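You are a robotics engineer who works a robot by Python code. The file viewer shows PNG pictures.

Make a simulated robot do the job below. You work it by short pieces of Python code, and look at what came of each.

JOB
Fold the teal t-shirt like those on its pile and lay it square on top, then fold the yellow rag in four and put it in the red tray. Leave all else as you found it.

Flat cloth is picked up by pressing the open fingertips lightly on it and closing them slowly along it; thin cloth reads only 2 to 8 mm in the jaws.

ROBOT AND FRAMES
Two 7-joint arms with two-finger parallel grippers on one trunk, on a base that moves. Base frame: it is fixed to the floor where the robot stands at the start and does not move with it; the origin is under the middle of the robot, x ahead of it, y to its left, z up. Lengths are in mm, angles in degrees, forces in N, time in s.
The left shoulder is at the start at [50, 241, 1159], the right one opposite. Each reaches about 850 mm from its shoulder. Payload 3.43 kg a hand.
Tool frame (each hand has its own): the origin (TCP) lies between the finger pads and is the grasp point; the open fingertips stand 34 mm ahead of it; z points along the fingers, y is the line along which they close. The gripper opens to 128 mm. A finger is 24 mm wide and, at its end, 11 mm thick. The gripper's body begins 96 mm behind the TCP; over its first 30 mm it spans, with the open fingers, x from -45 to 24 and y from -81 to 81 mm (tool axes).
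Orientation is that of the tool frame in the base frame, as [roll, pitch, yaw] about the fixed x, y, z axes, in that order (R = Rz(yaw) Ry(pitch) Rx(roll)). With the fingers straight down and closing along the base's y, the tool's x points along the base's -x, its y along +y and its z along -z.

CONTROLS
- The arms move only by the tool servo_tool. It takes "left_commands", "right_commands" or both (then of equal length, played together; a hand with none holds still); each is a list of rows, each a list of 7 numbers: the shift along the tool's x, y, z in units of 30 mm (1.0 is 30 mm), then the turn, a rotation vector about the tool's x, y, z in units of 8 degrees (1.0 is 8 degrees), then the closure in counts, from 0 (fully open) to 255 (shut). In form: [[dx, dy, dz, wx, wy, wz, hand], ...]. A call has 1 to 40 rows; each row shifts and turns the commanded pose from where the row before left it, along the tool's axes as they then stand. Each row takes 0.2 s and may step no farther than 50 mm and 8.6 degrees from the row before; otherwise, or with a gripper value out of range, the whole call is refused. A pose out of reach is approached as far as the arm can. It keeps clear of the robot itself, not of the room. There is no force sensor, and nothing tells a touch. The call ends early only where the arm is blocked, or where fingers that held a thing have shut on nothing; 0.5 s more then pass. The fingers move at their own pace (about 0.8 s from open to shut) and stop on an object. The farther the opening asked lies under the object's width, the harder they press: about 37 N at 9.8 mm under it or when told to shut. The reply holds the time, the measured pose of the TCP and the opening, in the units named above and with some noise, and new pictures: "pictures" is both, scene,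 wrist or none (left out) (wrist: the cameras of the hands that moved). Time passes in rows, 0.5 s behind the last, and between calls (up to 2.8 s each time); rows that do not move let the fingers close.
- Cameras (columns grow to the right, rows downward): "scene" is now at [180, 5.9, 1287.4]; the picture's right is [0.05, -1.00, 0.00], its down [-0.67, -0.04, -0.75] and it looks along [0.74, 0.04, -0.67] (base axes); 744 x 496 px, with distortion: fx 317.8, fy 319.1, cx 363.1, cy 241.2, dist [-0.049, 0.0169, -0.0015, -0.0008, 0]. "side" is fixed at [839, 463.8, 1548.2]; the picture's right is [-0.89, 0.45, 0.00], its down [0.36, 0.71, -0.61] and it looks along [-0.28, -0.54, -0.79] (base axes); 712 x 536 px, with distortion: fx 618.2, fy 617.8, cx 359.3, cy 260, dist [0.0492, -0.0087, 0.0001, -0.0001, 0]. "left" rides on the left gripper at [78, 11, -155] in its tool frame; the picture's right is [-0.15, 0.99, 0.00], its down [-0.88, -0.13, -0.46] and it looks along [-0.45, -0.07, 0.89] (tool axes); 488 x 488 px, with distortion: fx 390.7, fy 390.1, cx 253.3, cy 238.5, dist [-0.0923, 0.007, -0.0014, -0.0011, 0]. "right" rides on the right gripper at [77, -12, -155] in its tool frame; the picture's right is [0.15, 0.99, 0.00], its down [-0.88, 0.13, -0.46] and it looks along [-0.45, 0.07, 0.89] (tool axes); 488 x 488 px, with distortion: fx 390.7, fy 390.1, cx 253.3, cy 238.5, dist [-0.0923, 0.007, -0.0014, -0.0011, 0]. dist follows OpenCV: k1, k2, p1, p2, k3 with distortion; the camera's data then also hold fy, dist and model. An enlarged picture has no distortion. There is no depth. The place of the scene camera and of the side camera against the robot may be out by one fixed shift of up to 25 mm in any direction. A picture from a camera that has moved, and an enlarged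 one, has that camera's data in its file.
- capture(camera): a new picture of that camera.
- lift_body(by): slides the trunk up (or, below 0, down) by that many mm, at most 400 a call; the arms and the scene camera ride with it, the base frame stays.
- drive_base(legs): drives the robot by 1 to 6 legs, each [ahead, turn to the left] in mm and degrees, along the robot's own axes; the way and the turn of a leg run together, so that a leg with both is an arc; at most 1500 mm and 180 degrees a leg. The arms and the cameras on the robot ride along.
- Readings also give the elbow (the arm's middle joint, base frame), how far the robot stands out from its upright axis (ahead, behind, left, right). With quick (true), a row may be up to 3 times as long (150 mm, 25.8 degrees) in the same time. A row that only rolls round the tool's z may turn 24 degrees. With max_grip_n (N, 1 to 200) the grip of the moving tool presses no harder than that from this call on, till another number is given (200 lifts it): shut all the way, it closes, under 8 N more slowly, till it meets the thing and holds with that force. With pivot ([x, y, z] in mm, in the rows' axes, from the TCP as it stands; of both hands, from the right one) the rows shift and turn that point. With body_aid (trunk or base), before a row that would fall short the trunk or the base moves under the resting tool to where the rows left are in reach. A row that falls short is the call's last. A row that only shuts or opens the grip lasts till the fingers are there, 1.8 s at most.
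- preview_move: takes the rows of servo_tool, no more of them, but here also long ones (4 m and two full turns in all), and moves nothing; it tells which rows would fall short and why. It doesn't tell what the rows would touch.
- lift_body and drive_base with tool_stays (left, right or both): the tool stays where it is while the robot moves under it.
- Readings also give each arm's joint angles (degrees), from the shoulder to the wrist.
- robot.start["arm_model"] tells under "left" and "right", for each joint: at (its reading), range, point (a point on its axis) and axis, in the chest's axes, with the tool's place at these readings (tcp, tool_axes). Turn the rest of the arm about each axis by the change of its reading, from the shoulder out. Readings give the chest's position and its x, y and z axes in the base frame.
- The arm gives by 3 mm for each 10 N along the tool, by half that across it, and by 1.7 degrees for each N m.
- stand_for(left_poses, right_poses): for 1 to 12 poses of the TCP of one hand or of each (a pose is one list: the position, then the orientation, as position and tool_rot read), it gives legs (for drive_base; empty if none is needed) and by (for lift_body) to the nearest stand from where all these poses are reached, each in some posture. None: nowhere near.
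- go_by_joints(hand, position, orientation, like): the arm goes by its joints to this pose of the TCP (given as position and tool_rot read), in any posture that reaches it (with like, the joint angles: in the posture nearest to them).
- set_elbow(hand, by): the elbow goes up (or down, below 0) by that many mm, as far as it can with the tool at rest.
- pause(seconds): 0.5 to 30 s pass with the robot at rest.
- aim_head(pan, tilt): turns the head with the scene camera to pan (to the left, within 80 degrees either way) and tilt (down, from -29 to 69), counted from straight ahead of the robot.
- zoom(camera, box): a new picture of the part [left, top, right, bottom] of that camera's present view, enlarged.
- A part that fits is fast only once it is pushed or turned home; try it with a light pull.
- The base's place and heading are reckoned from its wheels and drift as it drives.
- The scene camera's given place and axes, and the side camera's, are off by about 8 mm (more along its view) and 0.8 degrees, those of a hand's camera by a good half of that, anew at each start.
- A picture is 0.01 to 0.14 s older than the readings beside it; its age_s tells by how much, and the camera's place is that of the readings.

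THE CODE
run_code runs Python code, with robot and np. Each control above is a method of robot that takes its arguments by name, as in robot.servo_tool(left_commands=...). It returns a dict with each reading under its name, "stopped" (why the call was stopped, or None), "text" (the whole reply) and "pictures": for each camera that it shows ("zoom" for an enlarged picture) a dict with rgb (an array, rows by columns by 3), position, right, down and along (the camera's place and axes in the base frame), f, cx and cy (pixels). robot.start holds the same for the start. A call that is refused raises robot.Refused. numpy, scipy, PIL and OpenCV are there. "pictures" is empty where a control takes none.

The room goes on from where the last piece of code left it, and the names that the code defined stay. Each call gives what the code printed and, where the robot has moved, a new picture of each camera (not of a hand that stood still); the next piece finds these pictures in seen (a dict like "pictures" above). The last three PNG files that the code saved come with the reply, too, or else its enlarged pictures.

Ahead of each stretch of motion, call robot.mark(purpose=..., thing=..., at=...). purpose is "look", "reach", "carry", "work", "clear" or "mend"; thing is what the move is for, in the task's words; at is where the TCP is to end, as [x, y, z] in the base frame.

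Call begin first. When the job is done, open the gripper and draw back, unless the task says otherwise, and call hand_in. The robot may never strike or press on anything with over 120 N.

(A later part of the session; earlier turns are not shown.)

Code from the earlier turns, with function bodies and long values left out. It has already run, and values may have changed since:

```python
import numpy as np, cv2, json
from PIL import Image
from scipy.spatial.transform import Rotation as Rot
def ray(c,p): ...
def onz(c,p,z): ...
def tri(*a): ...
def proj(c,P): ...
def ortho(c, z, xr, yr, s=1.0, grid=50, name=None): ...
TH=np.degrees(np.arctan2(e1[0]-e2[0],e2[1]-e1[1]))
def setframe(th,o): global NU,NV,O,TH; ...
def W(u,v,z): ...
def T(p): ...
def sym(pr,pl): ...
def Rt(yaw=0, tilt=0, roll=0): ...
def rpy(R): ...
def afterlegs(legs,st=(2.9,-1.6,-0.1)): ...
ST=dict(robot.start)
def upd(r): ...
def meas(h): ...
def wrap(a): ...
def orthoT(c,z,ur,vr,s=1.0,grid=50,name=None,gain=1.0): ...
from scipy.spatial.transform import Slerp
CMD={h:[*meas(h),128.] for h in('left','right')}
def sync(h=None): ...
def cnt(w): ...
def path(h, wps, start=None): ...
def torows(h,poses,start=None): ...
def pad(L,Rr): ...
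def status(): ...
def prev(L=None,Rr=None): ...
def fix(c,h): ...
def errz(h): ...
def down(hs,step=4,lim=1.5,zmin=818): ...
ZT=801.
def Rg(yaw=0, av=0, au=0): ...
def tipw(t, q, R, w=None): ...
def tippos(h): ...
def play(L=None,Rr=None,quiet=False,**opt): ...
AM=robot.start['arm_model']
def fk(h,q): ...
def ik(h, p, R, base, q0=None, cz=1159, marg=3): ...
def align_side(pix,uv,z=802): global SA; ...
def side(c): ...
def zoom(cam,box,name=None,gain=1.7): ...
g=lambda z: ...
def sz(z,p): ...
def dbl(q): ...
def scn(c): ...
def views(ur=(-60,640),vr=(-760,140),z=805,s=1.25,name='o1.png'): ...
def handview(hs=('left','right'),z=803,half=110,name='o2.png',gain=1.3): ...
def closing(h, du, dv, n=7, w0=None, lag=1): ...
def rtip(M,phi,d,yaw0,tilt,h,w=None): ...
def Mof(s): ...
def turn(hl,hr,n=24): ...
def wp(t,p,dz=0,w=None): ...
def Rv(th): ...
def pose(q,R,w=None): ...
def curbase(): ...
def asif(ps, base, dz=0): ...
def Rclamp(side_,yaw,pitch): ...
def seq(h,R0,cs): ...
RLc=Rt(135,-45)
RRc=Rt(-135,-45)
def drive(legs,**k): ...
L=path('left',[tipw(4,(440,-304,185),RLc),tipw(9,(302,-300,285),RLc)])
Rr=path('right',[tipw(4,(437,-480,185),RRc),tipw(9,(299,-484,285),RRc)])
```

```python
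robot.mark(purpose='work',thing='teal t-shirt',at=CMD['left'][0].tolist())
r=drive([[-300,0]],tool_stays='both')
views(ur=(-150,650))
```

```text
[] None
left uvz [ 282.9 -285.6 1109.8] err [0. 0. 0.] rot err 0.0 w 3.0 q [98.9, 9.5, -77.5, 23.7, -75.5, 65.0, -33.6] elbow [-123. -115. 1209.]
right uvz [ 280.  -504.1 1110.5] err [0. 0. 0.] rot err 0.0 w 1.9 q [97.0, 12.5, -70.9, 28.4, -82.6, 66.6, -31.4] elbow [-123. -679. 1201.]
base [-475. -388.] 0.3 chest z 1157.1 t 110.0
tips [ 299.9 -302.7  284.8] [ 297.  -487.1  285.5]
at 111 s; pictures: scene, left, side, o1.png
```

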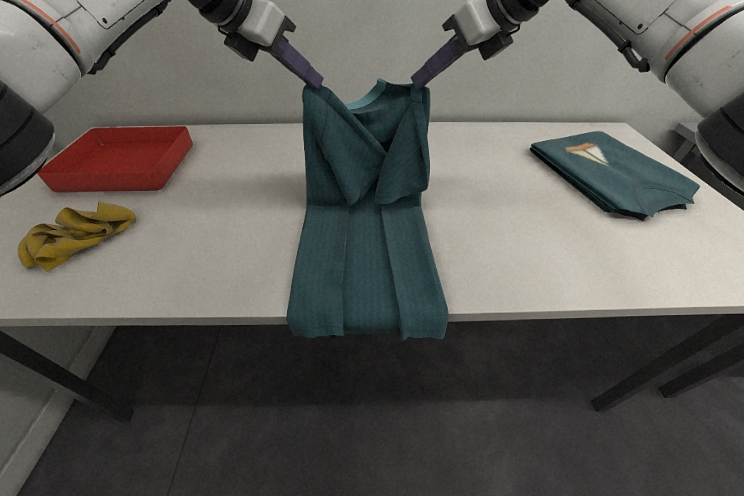

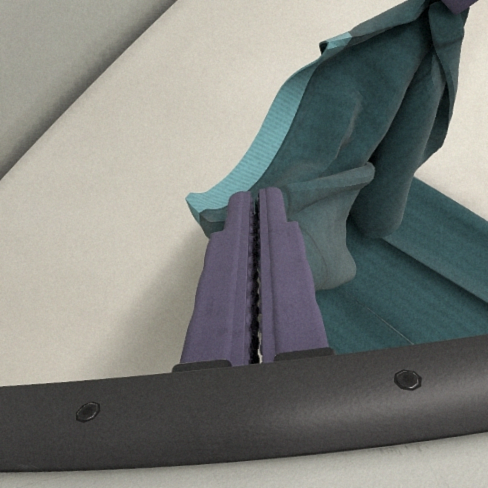

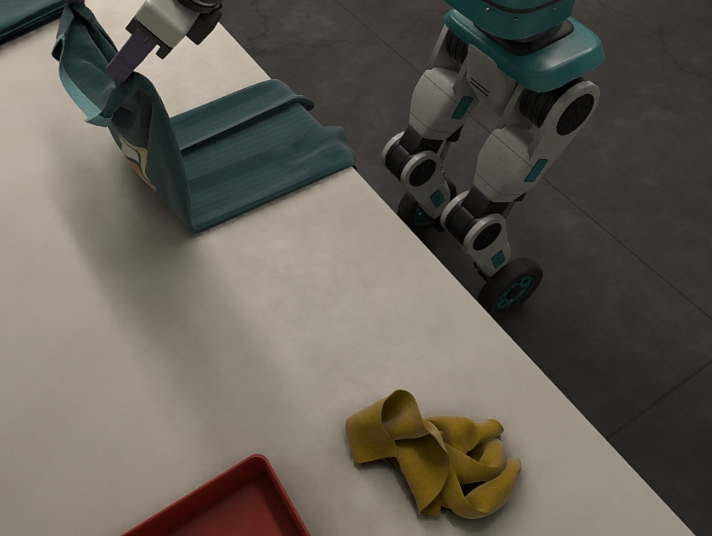

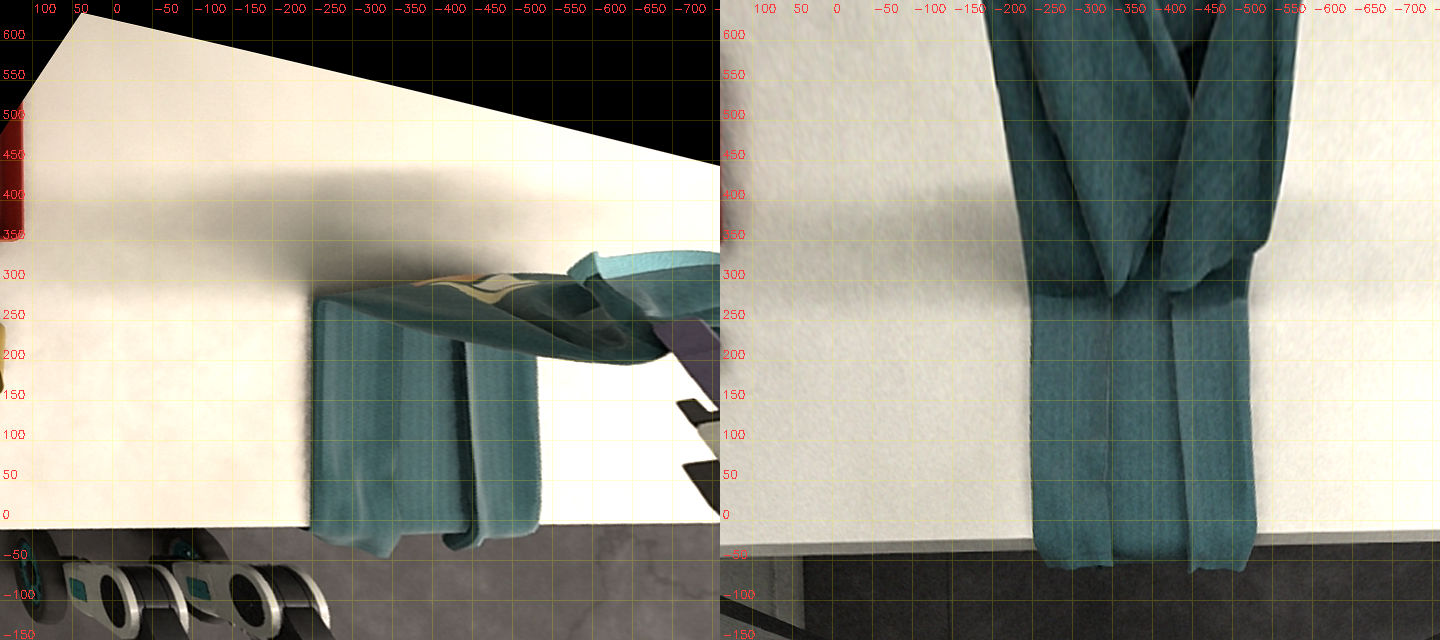

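```python
def both(wl,wr): return path('left',wl),path('right',wr)
c0=-389
def lay(t,u,h,th,hw): return tipw(t,(u,c0+hw,h),Rv(th)@RLc),tipw(t,(u-3,c0-hw,h),Rv(th)@RRc)
wps=[lay(5,175,215,15,98),lay(10,62,112,40,101),lay(14,-12,48,62,102)]
L,Rr=both([a for a,b in wps],[b for a,b in wps])
prev(L,Rr)
robot.mark(purpose='work',thing='teal t-shirt',at=L[-1][0].tolist())
r=play(L,Rr)
a=zoom('scene',[240,170,500,370],'z1.png');b=zoom('side',[80,20,400,260],'z2.png')
```

```text
left_commands 14 max step 39.9 5.5
right_commands 14 max step 39.9 5.5
every row is in reach
left uvz [ -40.5 -269.9  844.7] err [ 0.7  0.1 -0.6] rot err 0.2 w 2.9 q [-17.8, 29.4, -25.7, 109.3, -157.9, -16.7, -43.9] elbow [-494.   -3.  890.]
right uvz [ -44.3 -508.2  845.6] err [-0.1 -0.2  0.3] rot err 0.2 w 1.9 q [-18.8, 29.5, -25.3, 110.3, -156.4, -16.3, -45.7] elbow [-498. -776.  891.]
base [-475. -388.] 0.3 chest z 1156.7 t 114.2
tips [ -11.4 -286.9   47.5] [ -15.  -491.3   48.3]
at 115 s; pictures: scene, right, left, side, z1.png, z2.png
```

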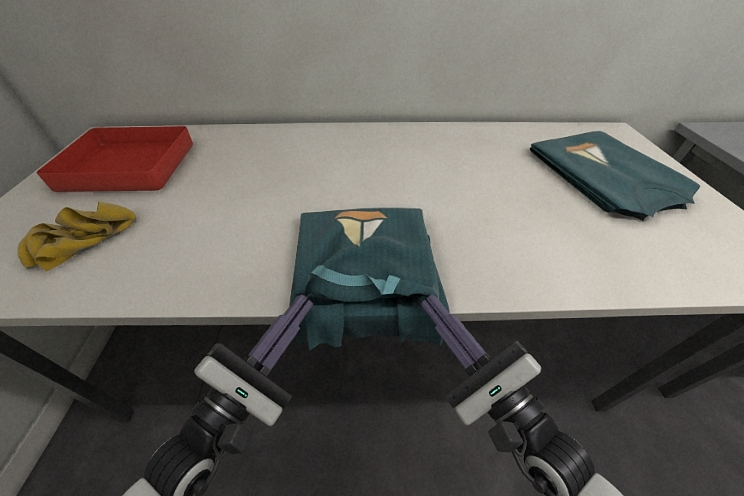

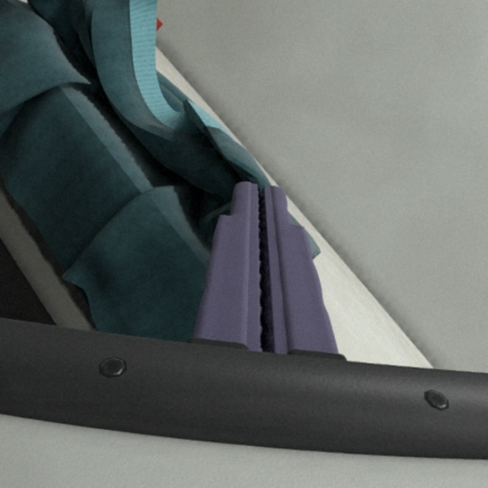

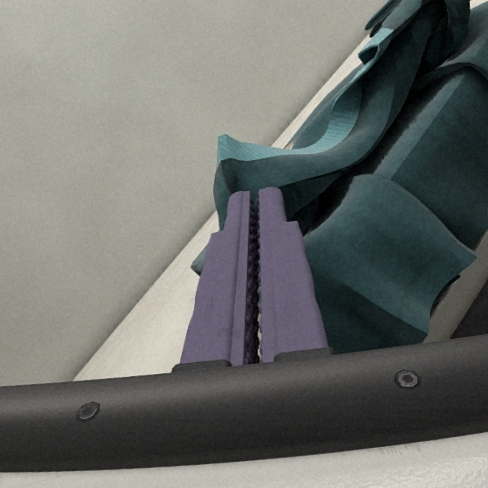

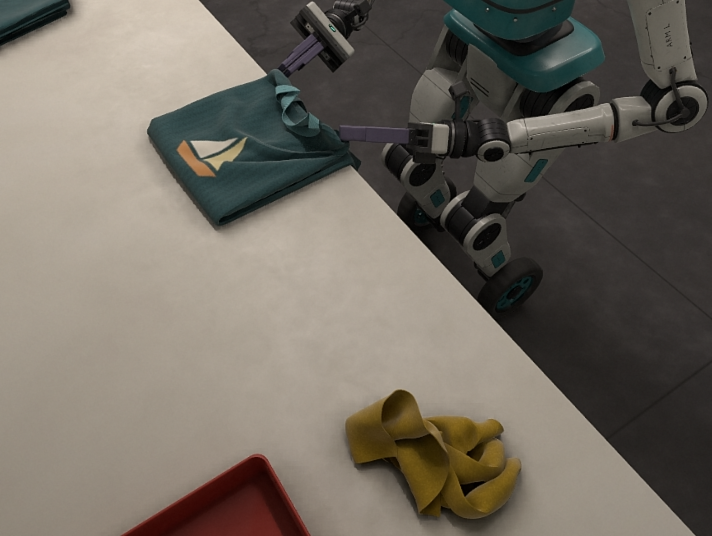

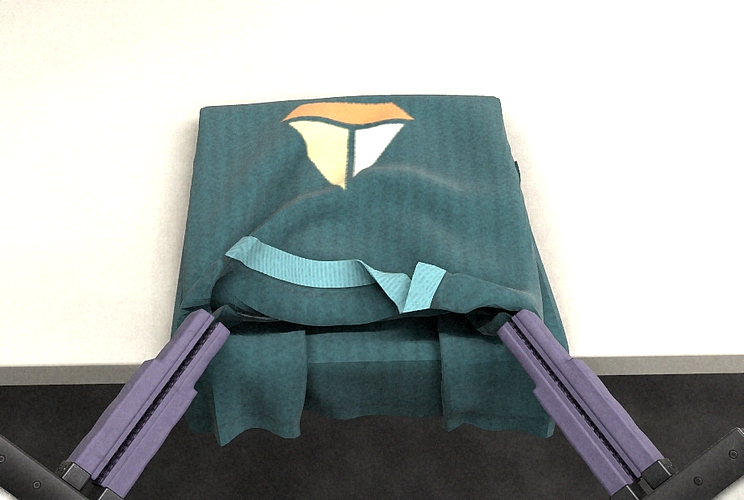

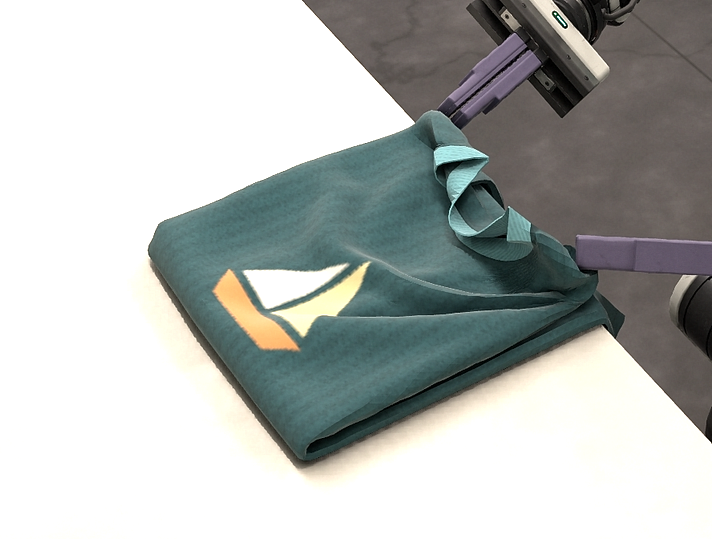

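```python
def backoff(h,ps,d): return (ps[0]-d*ps[1][:,2],ps[1],ps[2])
a,b=lay(2,-17,32,66,104)
pl=(W(*a[1]),a[2],0);pr=(W(*b[1]),b[2],0)
L=path('left',[a,wp(4,backoff('left',pl,2),0,26),wp(7,backoff('left',pl,40),8,30),tipw(12,(-45,c0+120,110),Rv(35)@RLc,40)])
Rr=path('right',[b,wp(4,backoff('right',pr,2),0,26),wp(7,backoff('right',pr,40),8,30),tipw(12,(-45,c0-120,110),Rv(35)@RRc,40)])
prev(L,Rr)
robot.mark(purpose='clear',thing='teal t-shirt',at=L[-1][0].tolist())
r=play(L,Rr)
a=zoom('scene',[250,180,490,380],'z1.png');b=zoom('side',[100,30,400,255],'z2.png')
Image.fromarray(np.hstack([orthoT(side(b),822,(-130,300),(-590,-190),s=0.6,grid=20,gain=1.7),orthoT(scn(a),822,(-130,300),(-590,-190),s=0.6,grid=20,gain=1.7)])).save('o1.png')
```

```text
left_commands 12 max step 27.2 6.2
right_commands 12 max step 27.3 6.2
every row is in reach
left uvz [ -72.6 -252.   921.3] err [0.1 0.  0.4] rot err 0.1 w 39.9 q [-24.8, 14.2, -1.7, 142.6, -142.4, 46.6, -47.6] elbow [-536.  -73.  875.]
right uvz [ -72.3 -525.8  921.5] err [0.4 0.2 0.6] rot err 0.1 w 39.9 q [-25.0, 12.0, -1.0, 142.7, -142.0, 47.6, -49.5] elbow [-537. -694.  874.]
base [-475. -388.] 0.3 chest z 1156.8 t 119.1
tips [ -44.9 -269.   110.4] [ -44.6 -508.8  110.6]
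at 119 s; pictures: scene, right, left, side, z1.png, z2.png, o1.png
```

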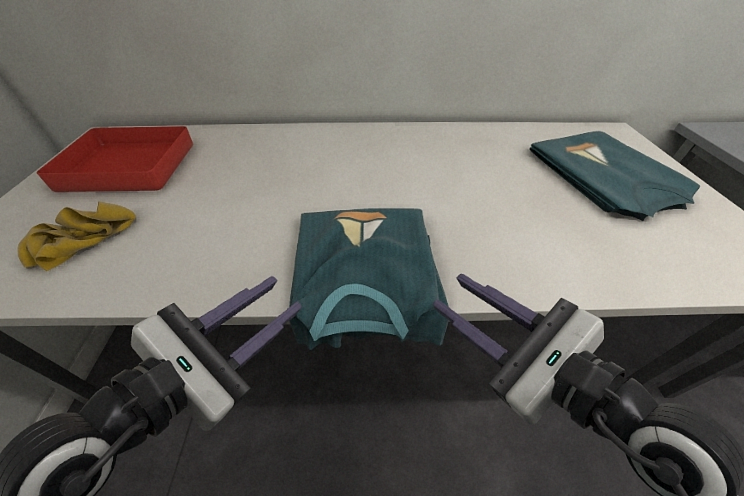

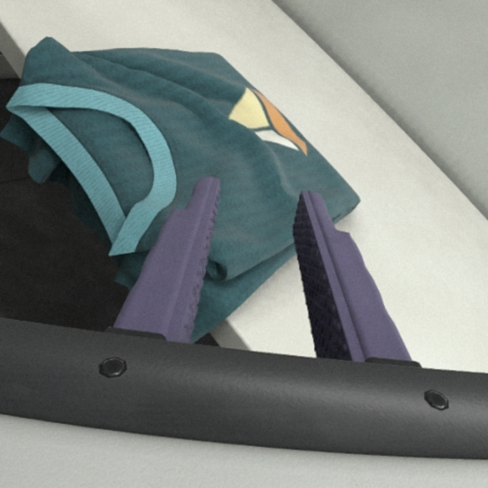

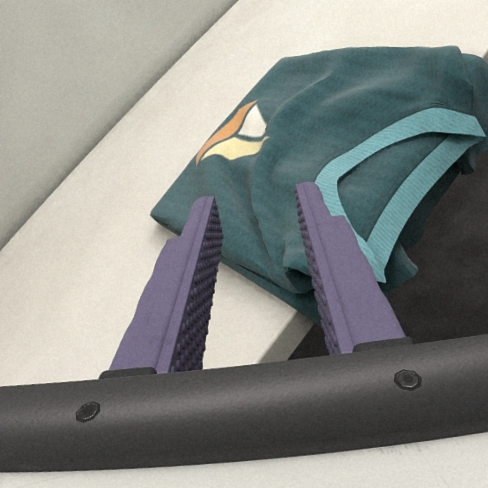

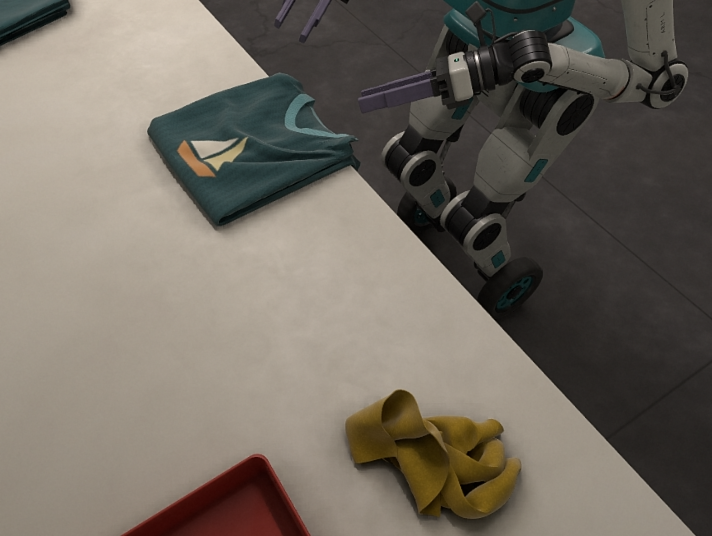

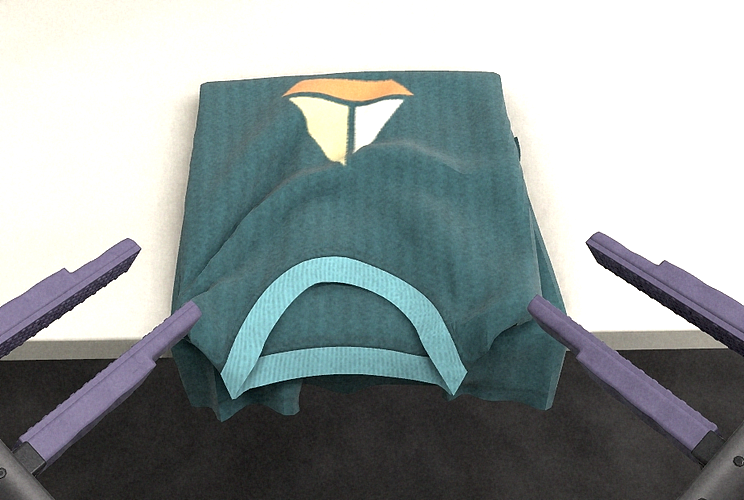

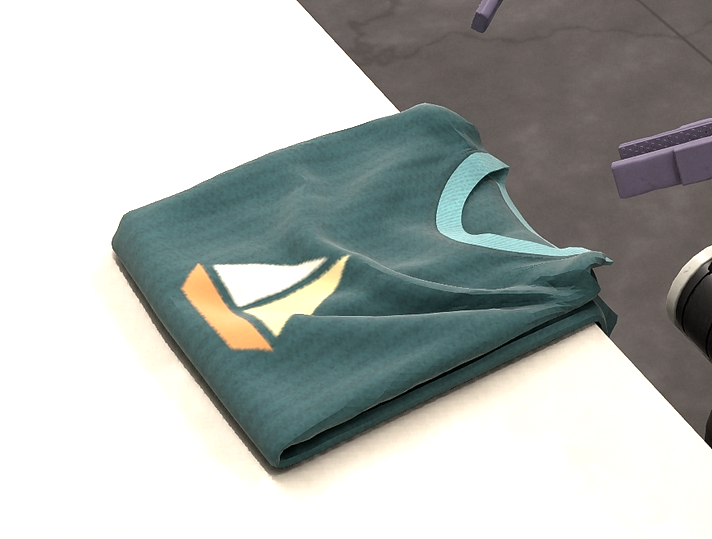

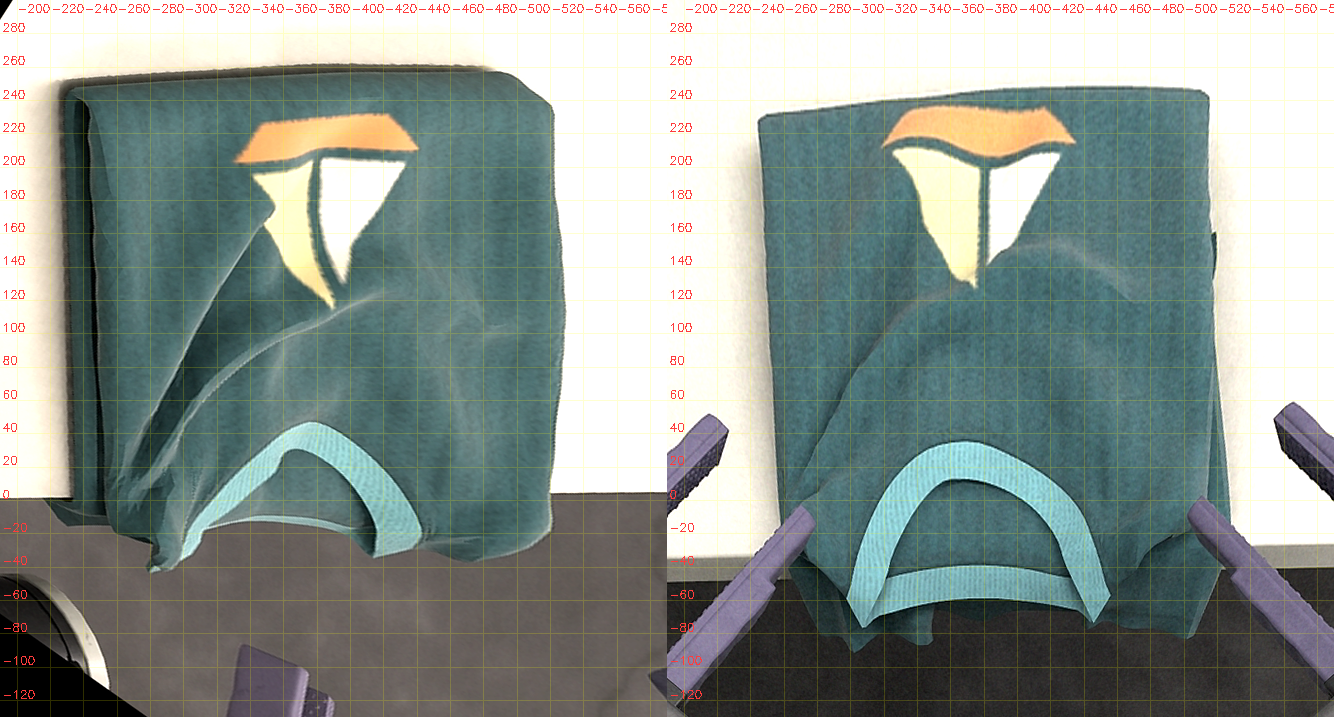

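```python
hl=fix(seen['left'],'left');hr=fix(seen['right'],'right');za=scn(a);zb=side(b)
print('edge L',[T(onz(hl,p,ZT)).round() for p in((263,352),(290,322))],'edge R',[T(onz(hr,p,ZT)).round() for p in((228,320),(255,343),(5,32))])
print('edge scene',[T(onz(za,p,ZT)).round() for p in((60,339),(700,331))])
def t3(*x):
    P,e=tri(*x);return T(P).round()-np.array([0,0,ZT]),e
print('neckL',t3((hl,(384,282)),(hr,(8,107)),(za,(234,399))))
print('neckR',t3((hl,(485,135)),(hr,(112,254)),(za,(453,397))))
print('foldL',t3((hl,(152,214)),(za,(200,86))),'foldR',t3((hr,(359,203)),(za,(500,75))))
zl=zoom('left',[230,170,488,400],'z1.png');zr=zoom('right',[60,180,320,400],'z2.png')
zoom('side',[310,110,390,185],'z3.png',2.2)
```

```text
edge L [array([ -12., -211.,  801.]), array([ -15., -241.,  801.])] edge R [array([ -16., -541.,  801.]), array([ -10., -567.,  801.]), array([ -21., -205.,  801.])]
edge scene [array([ -21., -179.,  801.]), array([ -13., -626.,  801.])]
neckL (array([ -61., -303.,   -4.]), [2.9, 0.4, 3.0])
neckR (array([ -57., -452.,   -8.]), [2.9, 1.6, 3.3])
foldL (array([ 210., -247.,   35.]), [1.3, 1.3]) foldR (array([ 258., -521.,   10.]), [2.5, 2.5])
at 119 s; pictures: z1.png, z2.png, z3.png
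```

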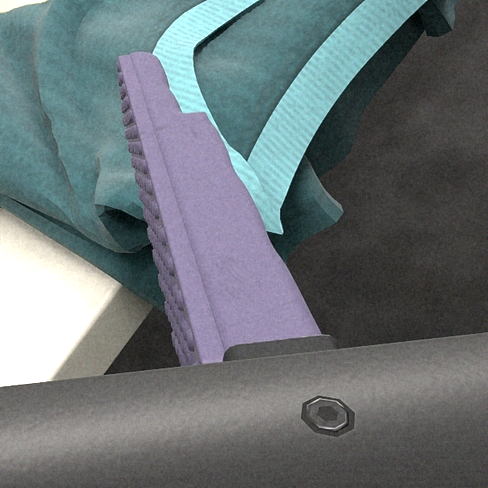

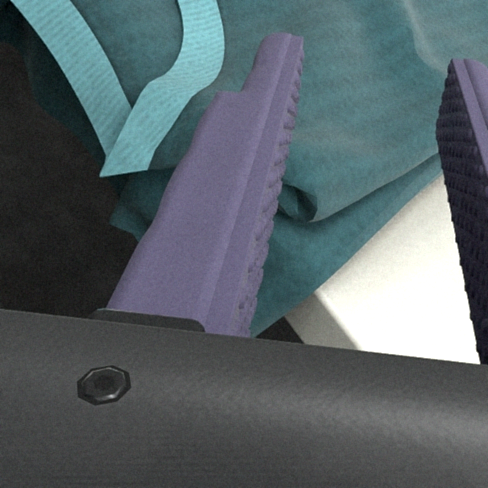

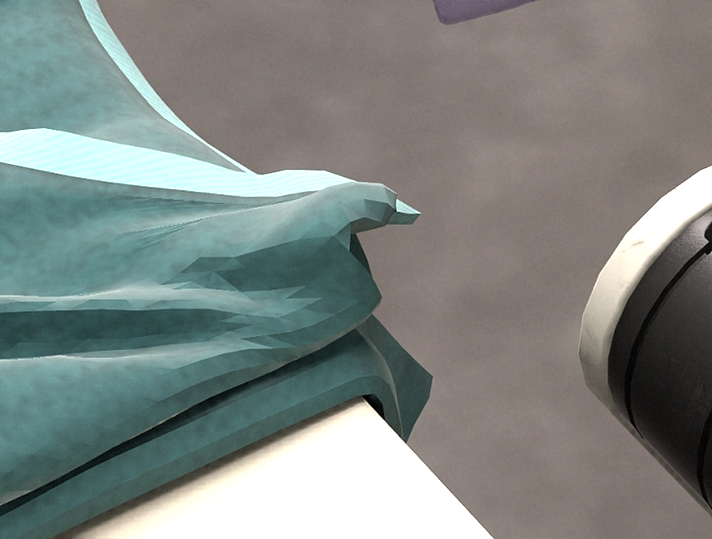

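```python
c0=-385
def mir(t,u,hw,h,Rl,Rr_,w=None,du=0): return tipw(t,(u,c0+hw,h),Rl,w),tipw(t,(u+du,c0-hw,h),Rr_,w)
def mk(wps,start=(None,None)): return path('left',[a for a,b in wps],start[0]),path('right',[b for a,b in wps],start[1])
P15=(Rv(15)@RLc,Rv(15)@RRc)
def CL(yaw,pitch=0,th=0): return (Rv(th)@Rclamp(-1,-yaw,pitch),Rv(th)@Rclamp(1,yaw,pitch))
w1=[mir(5,62,84,62,*P15,8),mir(8,72,82,22,*P15),mir(12,37,82,22,*P15),mir(15,25,100,70,*P15)]
L1,R1=mk(w1)
w2=[mir(6,-45,175,75,*CL(42,12),70),mir(11,-55,205,17,*CL(50),110)]
L2,R2=mk(w2,(L1[-1],R1[-1]))
w3=[mir(4,22,112,17,*CL(50),110),mir(7,-32,90,22,*CL(50),110),mir(9,-32,85,45,*CL(50),100),mir(12,-32,85,5,*CL(50),5)]
L3,R3=mk(w3,(L2[-1],R2[-1]))
prev(L1+L2+L3,R1+R2+R3)
```

```text
left_commands 38 max step 41.0 13.6
right_commands 38 max step 41.0 13.6
every row is in reach
at 119 s; pictures: scene, side
```

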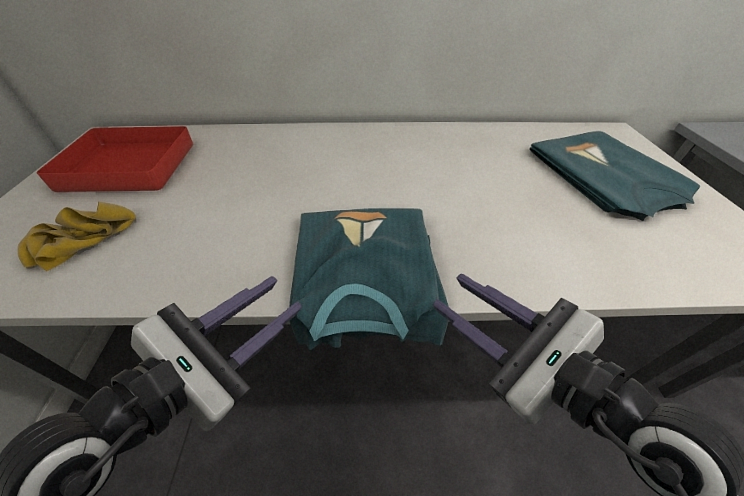

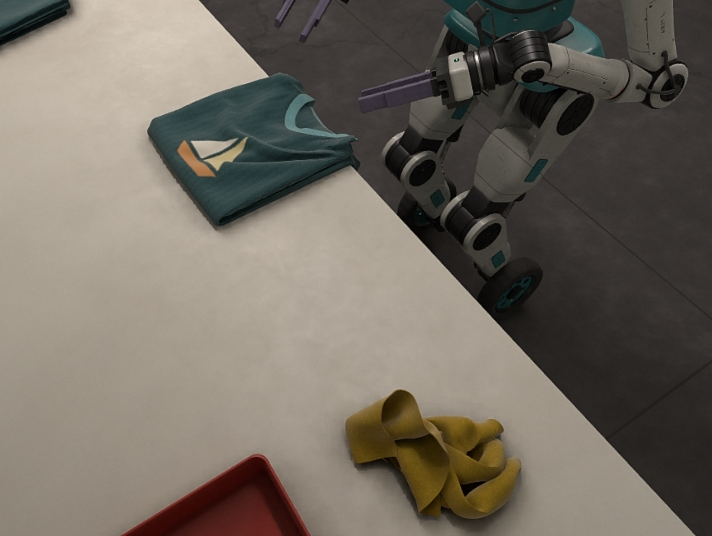

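```python
robot.mark(purpose='work',thing='teal t-shirt',at=L1[11][0].tolist())
r=play(L1[:12],R1[:12])
a=zoom('scene',[250,190,490,400],'z1.png');b=zoom('side',[120,30,420,255],'z2.png')
```

```text
left uvz [  14.8 -286.4  841.9] err [ 0.5 -0.4  0.1] rot err 0.2 w 7.8 q [-0.7, 6.8, -8.3, 119.8, -149.7, 65.8, -36.8] elbow [-412. -115.  849.]
right uvz [  14.2 -483.9  842.2] err [-0.2  0.1  0.4] rot err 0.2 w 8.1 q [-1.0, 4.8, -8.6, 120.0, -151.5, 66.2, -37.3] elbow [-412. -654.  848.]
base [-475. -388.] 0.3 chest z 1157.1 t 122.2
tips [  37.5 -303.5   22.2] [  36.9 -466.9   22.5]
at 123 s; pictures: scene, right, left, side, z1.png, z2.png
```

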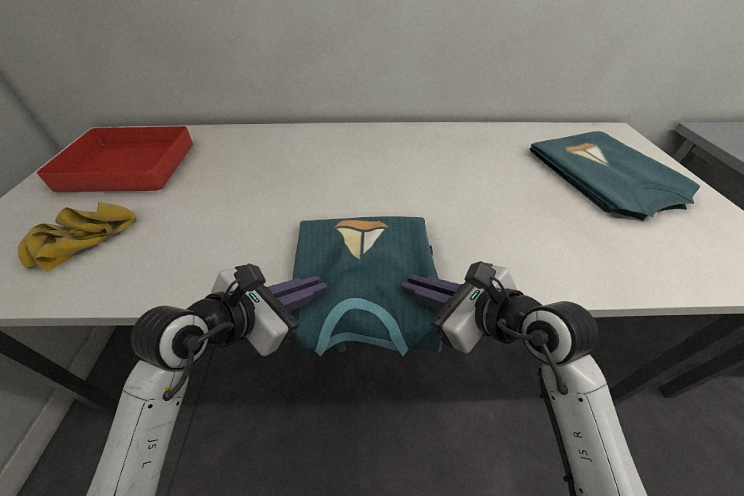

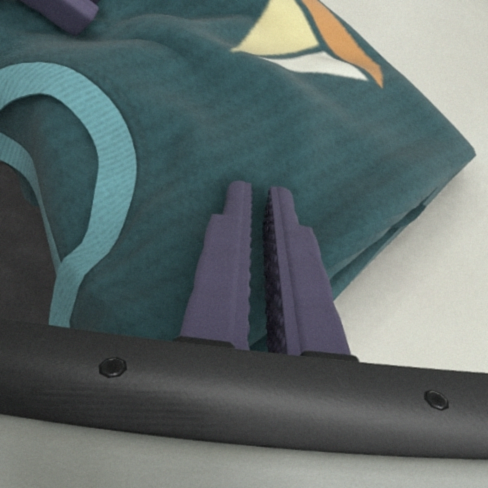

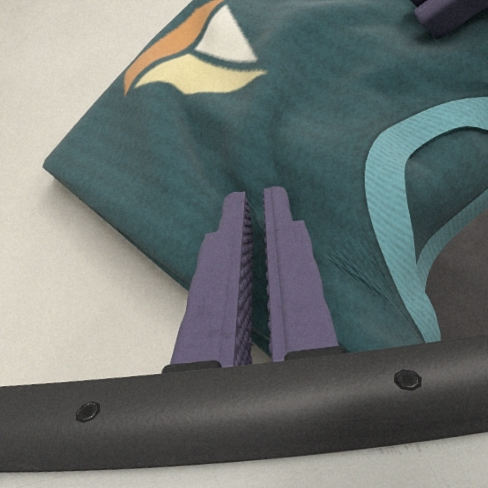

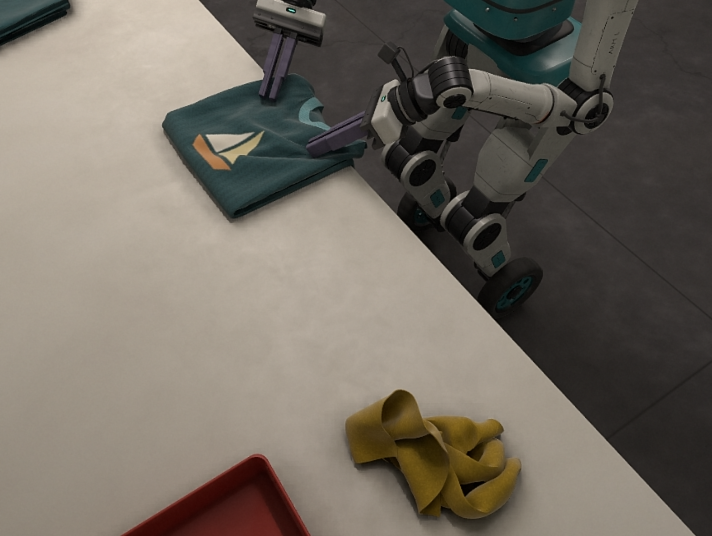

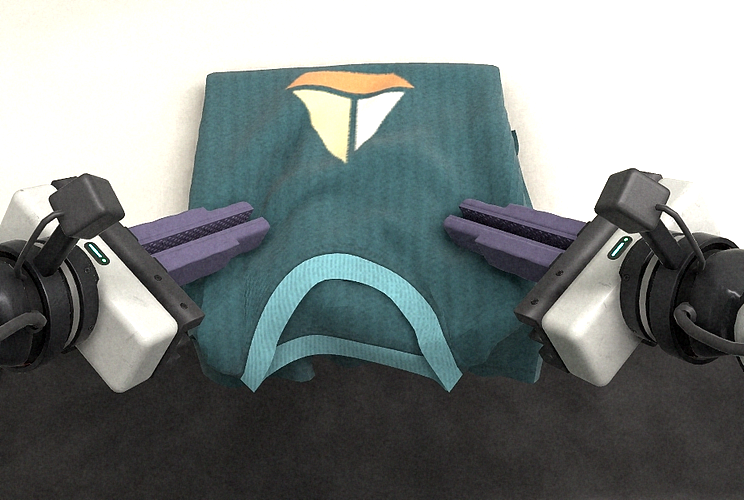

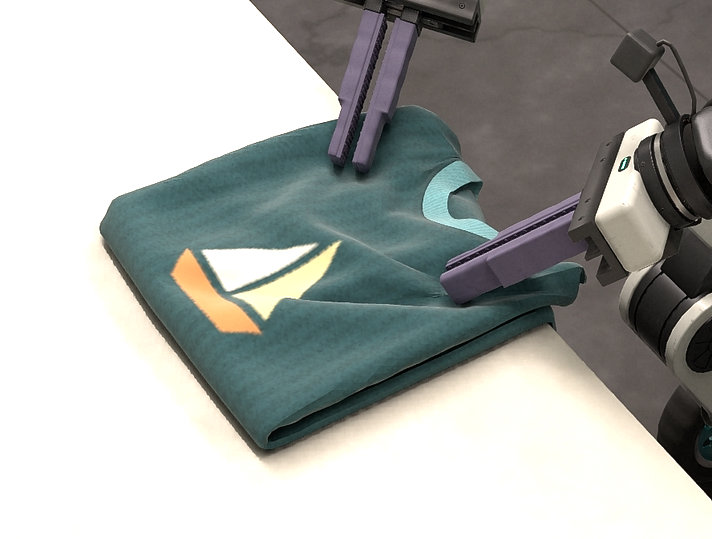

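```python
Pm=tuple(Slerp([0,1],Rot.from_matrix(np.array([P15[i],CL(50)[i]])))(0.6).as_matrix() for i in(0,1))
L,Rr=mk([mir(3,25,98,68,*P15,8),mir(10,-45,185,80,*Pm,70),mir(15,-58,205,17,*CL(50),110)])
prev(L,Rr)
robot.mark(purpose='reach',thing='teal t-shirt',at=L[-1][0].tolist())
r=play(L,Rr)
a=zoom('scene',[230,250,510,440],'z1.png')
```

```text
left_commands 15 max step 23.4 7.5
right_commands 15 max step 23.4 7.5
left hand would fall short: row 14, 15 (row 14: the arm would meet the robot's body; short by 3.0 mm and 1.0 degrees; another posture of the arm reaches the last pose; with body_aid the robot looks for a place from which the rows are in reach)
right hand would fall short: row 14, 15 (row 14: joint 7 at its end (1 is at the shoulder); short by 3.0 mm and 1.0 degrees; another posture of the arm reaches the last pose; with body_aid the robot looks for a place from which the rows are in reach)
["left hand out of reach, approached as far as the arm can: row 14 (row 14: the arm would meet the robot's body; short by 3.0 mm and 1.0 degrees)", 'right hand out of reach, approached as far as the arm can: row 14 (row 14: joint 7 at its end (1 is at the shoulder); short by 3.0 mm and 1.0 degrees)']
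left uvz [ -78.8 -157.   828.2] err [ 1.1 -3.  10.2] rot err 8.3 w 101.8 q [-18.5, 4.0, 27.4, 104.1, -79.7, 72.2, -172.9] elbow [-509. -118.  859.]
right uvz [ -79.5 -613.5  828.6] err [ 0.4  2.5 10.6] rot err 8.3 w 101.5 q [-19.4, 4.0, 26.1, 105.1, -79.8, 70.8, -172.8] elbow [-513. -661.  860.]
base [-475. -388.] 0.3 chest z 1157.3 t 126.2
tips [ -55.5 -181.7   26.2] [ -56.3 -588.7   26.5]
at 126 s; pictures: scene, right, left, side, z1.png
```

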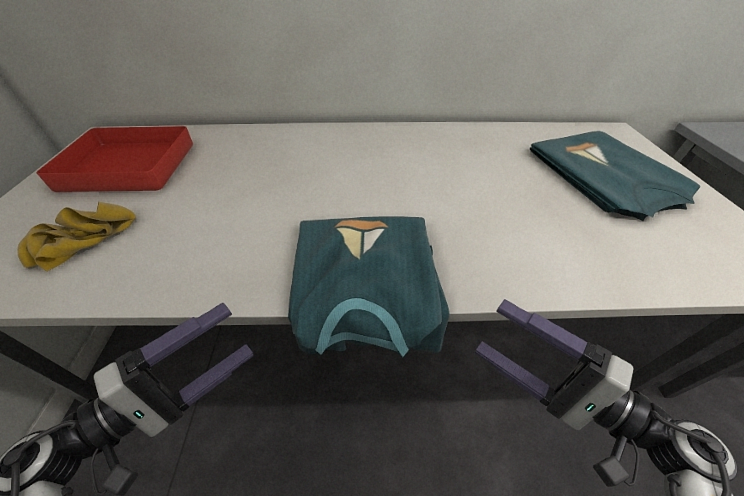

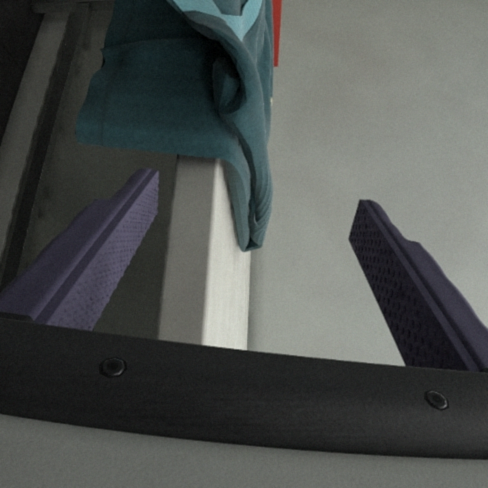

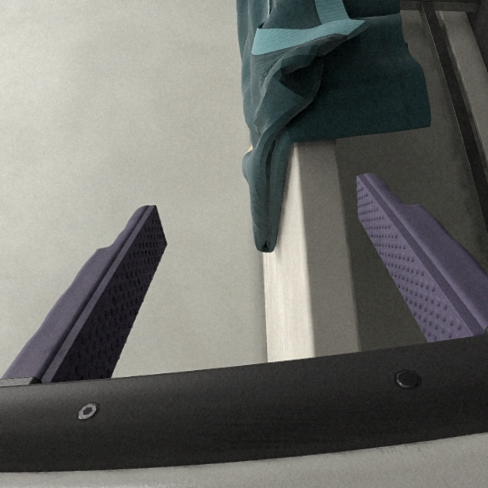

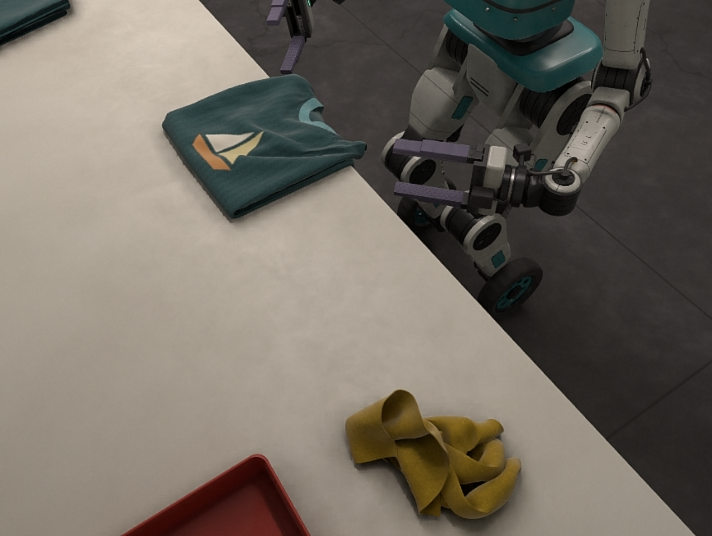

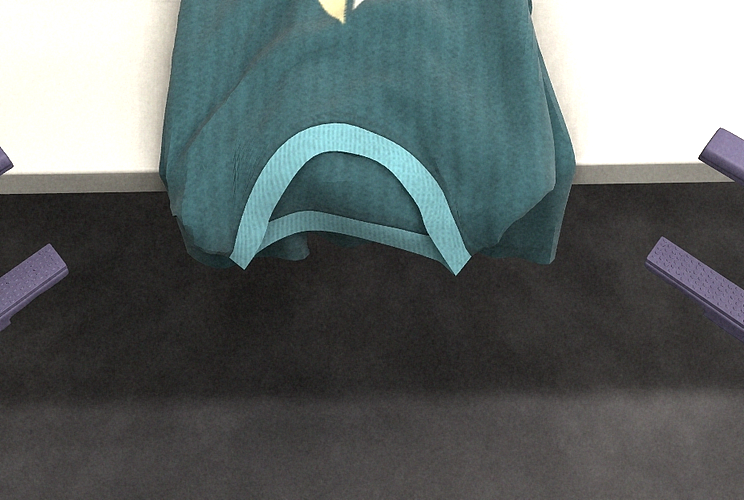

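```python
sync();CMD['left'][2]=CMD['right'][2]=102
C4=scn(seen['scene'])
print('legs',[T(onz(C4,p,0)).round()[:2] for p in((596,408),(662,391),(127,418))])
zp=scn(zoom('scene',[515,110,715,243]))
print('table corner',T(onz(C4,(626,123),ZT)).round())
for zz in(835,):orthoT(zp,zz,(150,700),(-1350,-800),s=0.7,name='o1.png',gain=1.4)
def sols(h,ps,base,cz=1158,n=40):
    out=[];rng=np.random.default_rng(1);rg=np.array(AM[h]['range'])
    for i in range(n):
        q,e,el=ik(h,ps[0],ps[1],base,rng.uniform(rg[:,0]*.8+rg[:,1]*.2,rg[:,0]*.2+rg[:,1]*.8),cz=cz)
        if e<1: out.append((q.astype(int).tolist(),el.astype(int).tolist()))
    return sorted(out,key=lambda s:(s[0][5]>0,s[1][2]))
for s in sols('left',pose((-20,c0+110,17),CL(50)[0]),curbase(),n=24):print(s)
```

```text
legs [array([   68., -1273.]), array([  127., -1571.]), array([ 29., 498.])]
table corner [  753. -1312.   801.]
([-10, -12, 25, 101, 85, -77, -3], [-461, -200, 854])
([-9, -14, 27, 101, 83, -79, -3], [-456, -210, 855])
([-5, -20, 35, 101, 77, -87, -5], [-435, -242, 862])
([16, 58, -65, 101, -141, -31, -86], [-371, 107, 987])
([34, 60, -89, 101, -124, -39, -98], [-332, 112, 1015])
([-10, 40, -24, 101, -26, 28, 145], [-453, 47, 917])
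([-6, 46, -32, 101, -9, 26, 131], [-435, 68, 934])
([0, 51, -42, 101, 10, 27, 116], [-414, 86, 953])
([0, 51, -43, 101, 11, 27, 115], [-412, 87, 954])
([9, 56, -56, 101, 30, 29, 101], [-386, 101, 975])
([11, 57, -59, 101, 33, 30, 98], [-382, 103, 978])
([11, 56, -59, 101, 32, 30, 99], [-383, 103, 978])
([12, 57, -61, 101, 34, 30, 97], [-379, 104, 981])
([15, 58, -64, 101, 38, 31, 95], [-373, 106, 985])
([20, 59, -71, 101, 44, 33, 90], [-362, 109, 994])
([20, 59, -71, 101, 44, 33, 90], [-361, 109, 994])
([22, 59, -74, 101, 46, 34, 89], [-356, 110, 997])
at 126 s; pictures: o1.png
```

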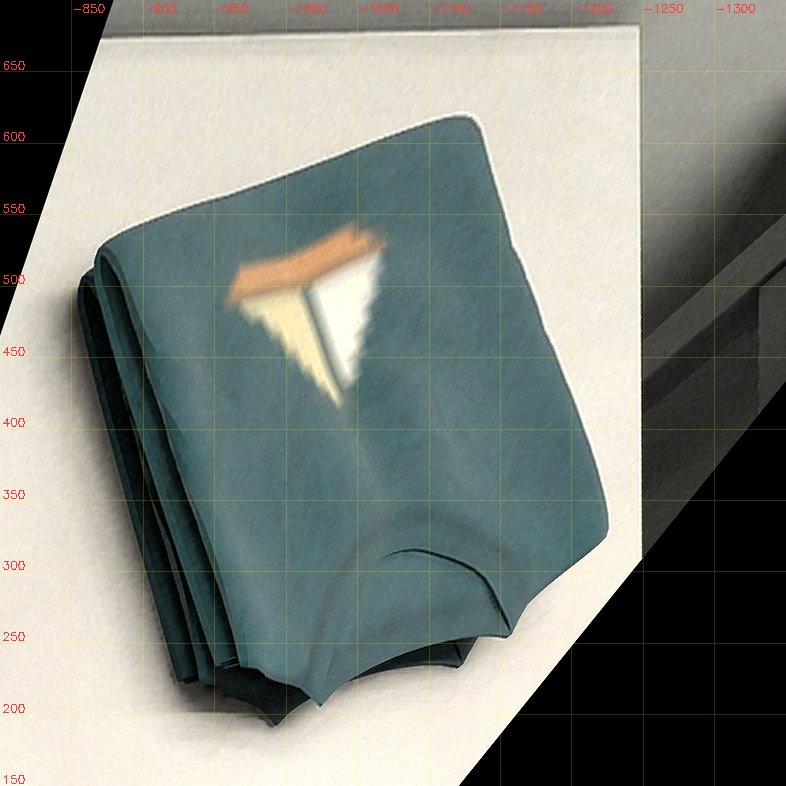

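```python
PC=np.array([427.,-1049]);PA=18.5
def onpile(d,lat,h,R,w=None):
    a=np.radians(PA);Rz=Rot.from_euler('z',PA,degrees=True).as_matrix()
    return pose((PC[0]+d*np.cos(a)-lat*np.sin(a),PC[1]+d*np.sin(a)+lat*np.cos(a),h),Rz@R,w)
def lp(ps): return list(map(float,ps[0]))+rpy(ps[1])
for yaw,th in((35,-30),(35,-15),(50,-30)):
    Rs=CL(yaw,0,th)
    r=robot.stand_for(left_poses=[lp(onpile(120,85,300,Rs[0])),lp(onpile(-130,85,62,Rs[0]))],right_poses=[lp(onpile(120,-85,300,Rs[1])),lp(onpile(-130,-85,62,Rs[1]))])
    if r.get('legs') is not None:
        x,y,h=afterlegs(r['legs'],ST['robot x, y, heading']);print(yaw,th,r['legs'],r['by'],T([x,y,0]).round(),round(h-TH,1))
    else: print(yaw,th,None)
def interp(a,b,n):
    sl=Slerp([0,1],Rot.from_matrix(np.array([a[1],b[1]])))
    return [(a[0]+(b[0]-a[0])*i/n,sl(i/n).as_matrix(),0) for i in range(1,n+1)]
BP=(-210,-1130,14)
for h,i,sg in(('left',0,1),('right',1,-1)):
  keys=[pose((20,c0+sg*110,17),CL(50)[i]),pose((-32,c0+sg*85,5),CL(35)[i]),pose((40,c0+sg*85,300),CL(35,0,-40)[i]),asif(onpile(120,sg*85,305,CL(35,0,-30)[i]),BP),asif(onpile(-130,sg*85,62,CL(35,0,-30)[i]),BP)]
  for q in([16,58,-65,101,-141,-31,-86],[15,58,-64,101,38,31,95]):
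    print(h);q=ik(h,keys[0][0],keys[0][1],curbase(),q)[0]
    for a_,b_ in zip(keys,keys[1:]):
        em=0
        for ps in interp(a_,b_,8): q,e,el=ik(h,ps[0],ps[1],curbase(),q,marg=8);em=max(em,e)
        print('  ',q.astype(int).tolist(),em)
```

```text
35 -30 [[0.0, -63.4], [670.8, 0.0], [0.0, 78.4]] 0.0 [-172. -987.    0.] 15.3
35 -15 [[0.0, -63.4], [670.8, 0.0], [0.0, 78.4]] 0.0 [-172. -987.    0.] 15.3
50 -30 [[0.0, -63.4], [670.8, 0.0], [0.0, 78.4]] 0.0 [-172. -987.    0.] 15.3
left
   [-10, 42, -42, 107, -127, -21, -119] 0
   [48, 29, -17, 127, -121, 92, -51] 11.8
   [65, 9, -30, 75, -138, 62, -73] 0
   [-10, -15, -9, 122, -156, 58, -112] 16.2
left
   [-11, 40, -40, 107, 50, 20, 64] 0
   [53, 39, -26, 127, 64, -82, 134] 11.7
   [68, 15, -39, 75, 47, -58, 113] 0
   [13, 27, -45, 123, 4, -49, 135] 0
right
   [-11, 40, -42, 108, -126, -21, -120] 0
   [146, 48, -139, 131, 45, -22, -164] 23.9
   [112, 35, -123, 62, -13, 28, -130] 29.5
   [68, 73, -103, 117, -41, -6, -140] 0
right
   [-12, 39, -39, 108, 49, 19, 63] 0
   [45, 11, -7, 127, 47, -107, 119] 13.6
   [65, 12, -4, 62, 53, -75, 72] 0
   [-2, 13, 11, 117, 61, -68, 63] 0
at 126 s; pictures: scene, side
```

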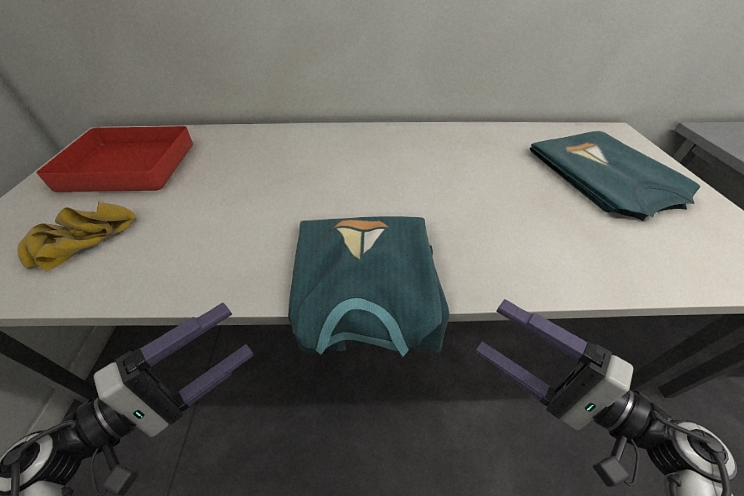

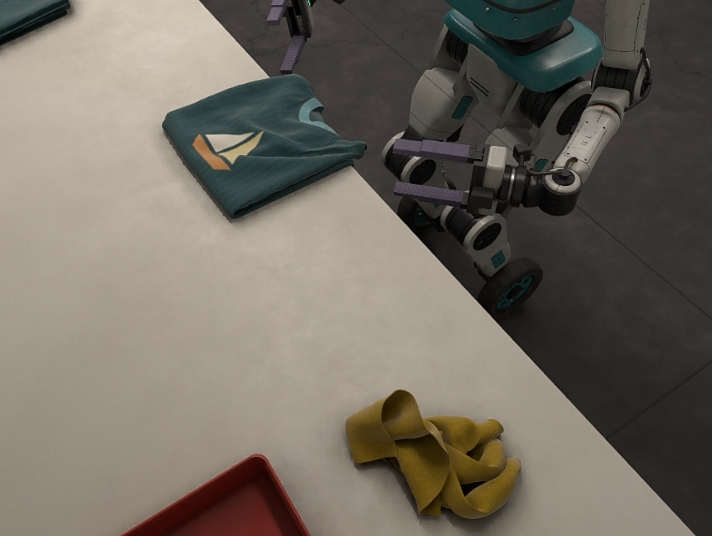

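```python
def pv(L=None,Rr=None):
    L,Rr=pad(L,Rr);kw={}
    if L:kw['left_commands']=torows('left',L)
    if Rr:kw['right_commands']=torows('right',Rr)
    return robot.preview_move(**kw)['text']
def go(L=None,Rr=None,**k):
    n=len(L or Rr)
    t=pv(L[:40] if L else None,Rr[:40] if Rr else None)
    if 'every row' not in t: print('NOT RUN:',t);return None
    return play(L,Rr,**k)
def CLr(yaw,pitch,roll,th=0):
    a,b=CL(yaw,pitch,0)
    return Rv(th)@a@Rot.from_euler('z',-roll,degrees=True).as_matrix(),Rv(th)@b@Rot.from_euler('z',roll,degrees=True).as_matrix()
Rn=meas('left')[1];print(Rot.from_matrix(CL(50)[0].T@Rn).as_rotvec(degrees=True),[round(float(np.degrees(Rot.from_matrix(CLr(49,5,r_)[0].T@Rn).magnitude())),1) for r_ in(-6,6)])
hl=fix(seen['left'],'left');hr=fix(seen['right'],'right')
def onu(c,p,u):
    o,v=ray(c,p);return T(o+v*((u-T(o)[0])/(v@NU)))-np.array([0,0,ZT])
print('edge top/bottom',onu(hl,(312,250),-15).round(),onu(hl,(347,250),-15).round(),onu(hr,(207,250),-13).round(),onu(hr,(168,250),-13).round())
print('hem corner',onu(hl,(430,126),-22).round(),onu(hl,(336,140),-20).round(),onu(hr,(76,141),-22).round(),onu(hr,(177,155),-20).round())
import re
for yaw,pitch,roll in((50,5,6),(50,5,-6),(45,8,0),(45,8,8),(45,8,-8),(50,12,0),(45,14,0),(40,10,0)):
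    S=[]
    for i,sg in((0,1),(1,-1)):
        A=CLr(yaw,pitch,roll)[i];B=CLr(yaw-10,pitch,roll)[i]
        S.append([pose((-55,c0+sg*200,10),A,100),pose((22,c0+sg*110,10),A,100),pose((-32,c0+sg*90,15),A,100),pose((-32,c0+sg*85,50),B,100),pose((-32,c0+sg*85,8),B,0),
                  pose((0,c0+sg*85,150),Rv(-20)@B,0),pose((60,c0+sg*85,320),Rv(-35)@B,0),asif(onpile(120,sg*85,305,Rv(-25)@B,0),BP),asif(onpile(0,sg*85,180,Rv(-25)@B,0),BP),asif(onpile(-130,sg*85,62,Rv(-25)@B,0),BP),asif(onpile(-180,sg*130,80,Rv(-25)@B,0),BP)])
    print(yaw,pitch,roll,re.sub(r'; (another|with body)[^)]*\)',')',pv(*S)))
```

```text
[-1.47414425 -3.33808733 -7.44829808] [14.1, 4.3]
edge top/bottom [ -15. -173.   -6.] [ -15. -173.  -28.] [ -13. -601.   -5.] [ -13. -602.  -29.]
hem corner [ -22. -259.  -96.] [ -20. -249.  -28.] [ -22. -530.  -99.] [ -20. -539.  -28.]
50 5 6 every row is in reach
50 5 -6 left hand would fall short: row 1, 2, 3, 4, 5 (row 1: joint 7 at its end (1 is at the shoulder); short by 14.0 mm and 13.0 degrees)
right hand would fall short: row 1, 2, 3, 4, 5, 6 (row 1: joint 7 at its end (1 is at the shoulder); short by 14.0 mm and 13.0 degrees)
45 8 0 left hand would fall short: row 1, 2, 10 (row 1: joint 7 at its end (1 is at the shoulder); short by 9.0 mm and 7.0 degrees)
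right hand would fall short: row 1, 2, 4 (row 1: joint 7 at its end (1 is at the shoulder); short by 6.0 mm and 4.0 degrees)
45 8 8 left hand would fall short: row 4, 10 (row 4: the arm would meet the robot's body; short by 9.0 mm and 3.0 degrees)
right hand would fall short: row 4 (row 4: the arm would meet the robot's body; short by 18.0 mm and 5.0 degrees)
45 8 -8 left hand would fall short: row 1, 2, 3, 4, 5, 6, 10 (row 1: joint 7 at its end (1 is at the shoulder); short by 12.0 mm and 15.0 degrees)
right hand would fall short: row 1, 2, 3, 4, 5, 6 (row 1: joint 7 at its end (1 is at the shoulder); short by 12.0 mm and 15.0 degrees)
50 12 0 every row is in reach
45 14 0 left hand would fall short: row 4 (row 4: the arm would meet the robot's body; short by 9.0 mm and 2.0 degrees)
right hand would fall short: row 4 (row 4: the arm would meet the robot's body; short by 17.0 mm and 5.0 degrees)
40 10 0 left hand would fall short: row 4, 10, 11 (row 4: the arm would meet the robot's body; short by 27.0 mm and 8.0 degrees)
right hand would fall short: row 4 (row 4: the arm would meet the robot's body; short by 16.0 mm and 4.0 degrees)
at 126 s; pictures: scene, side
```

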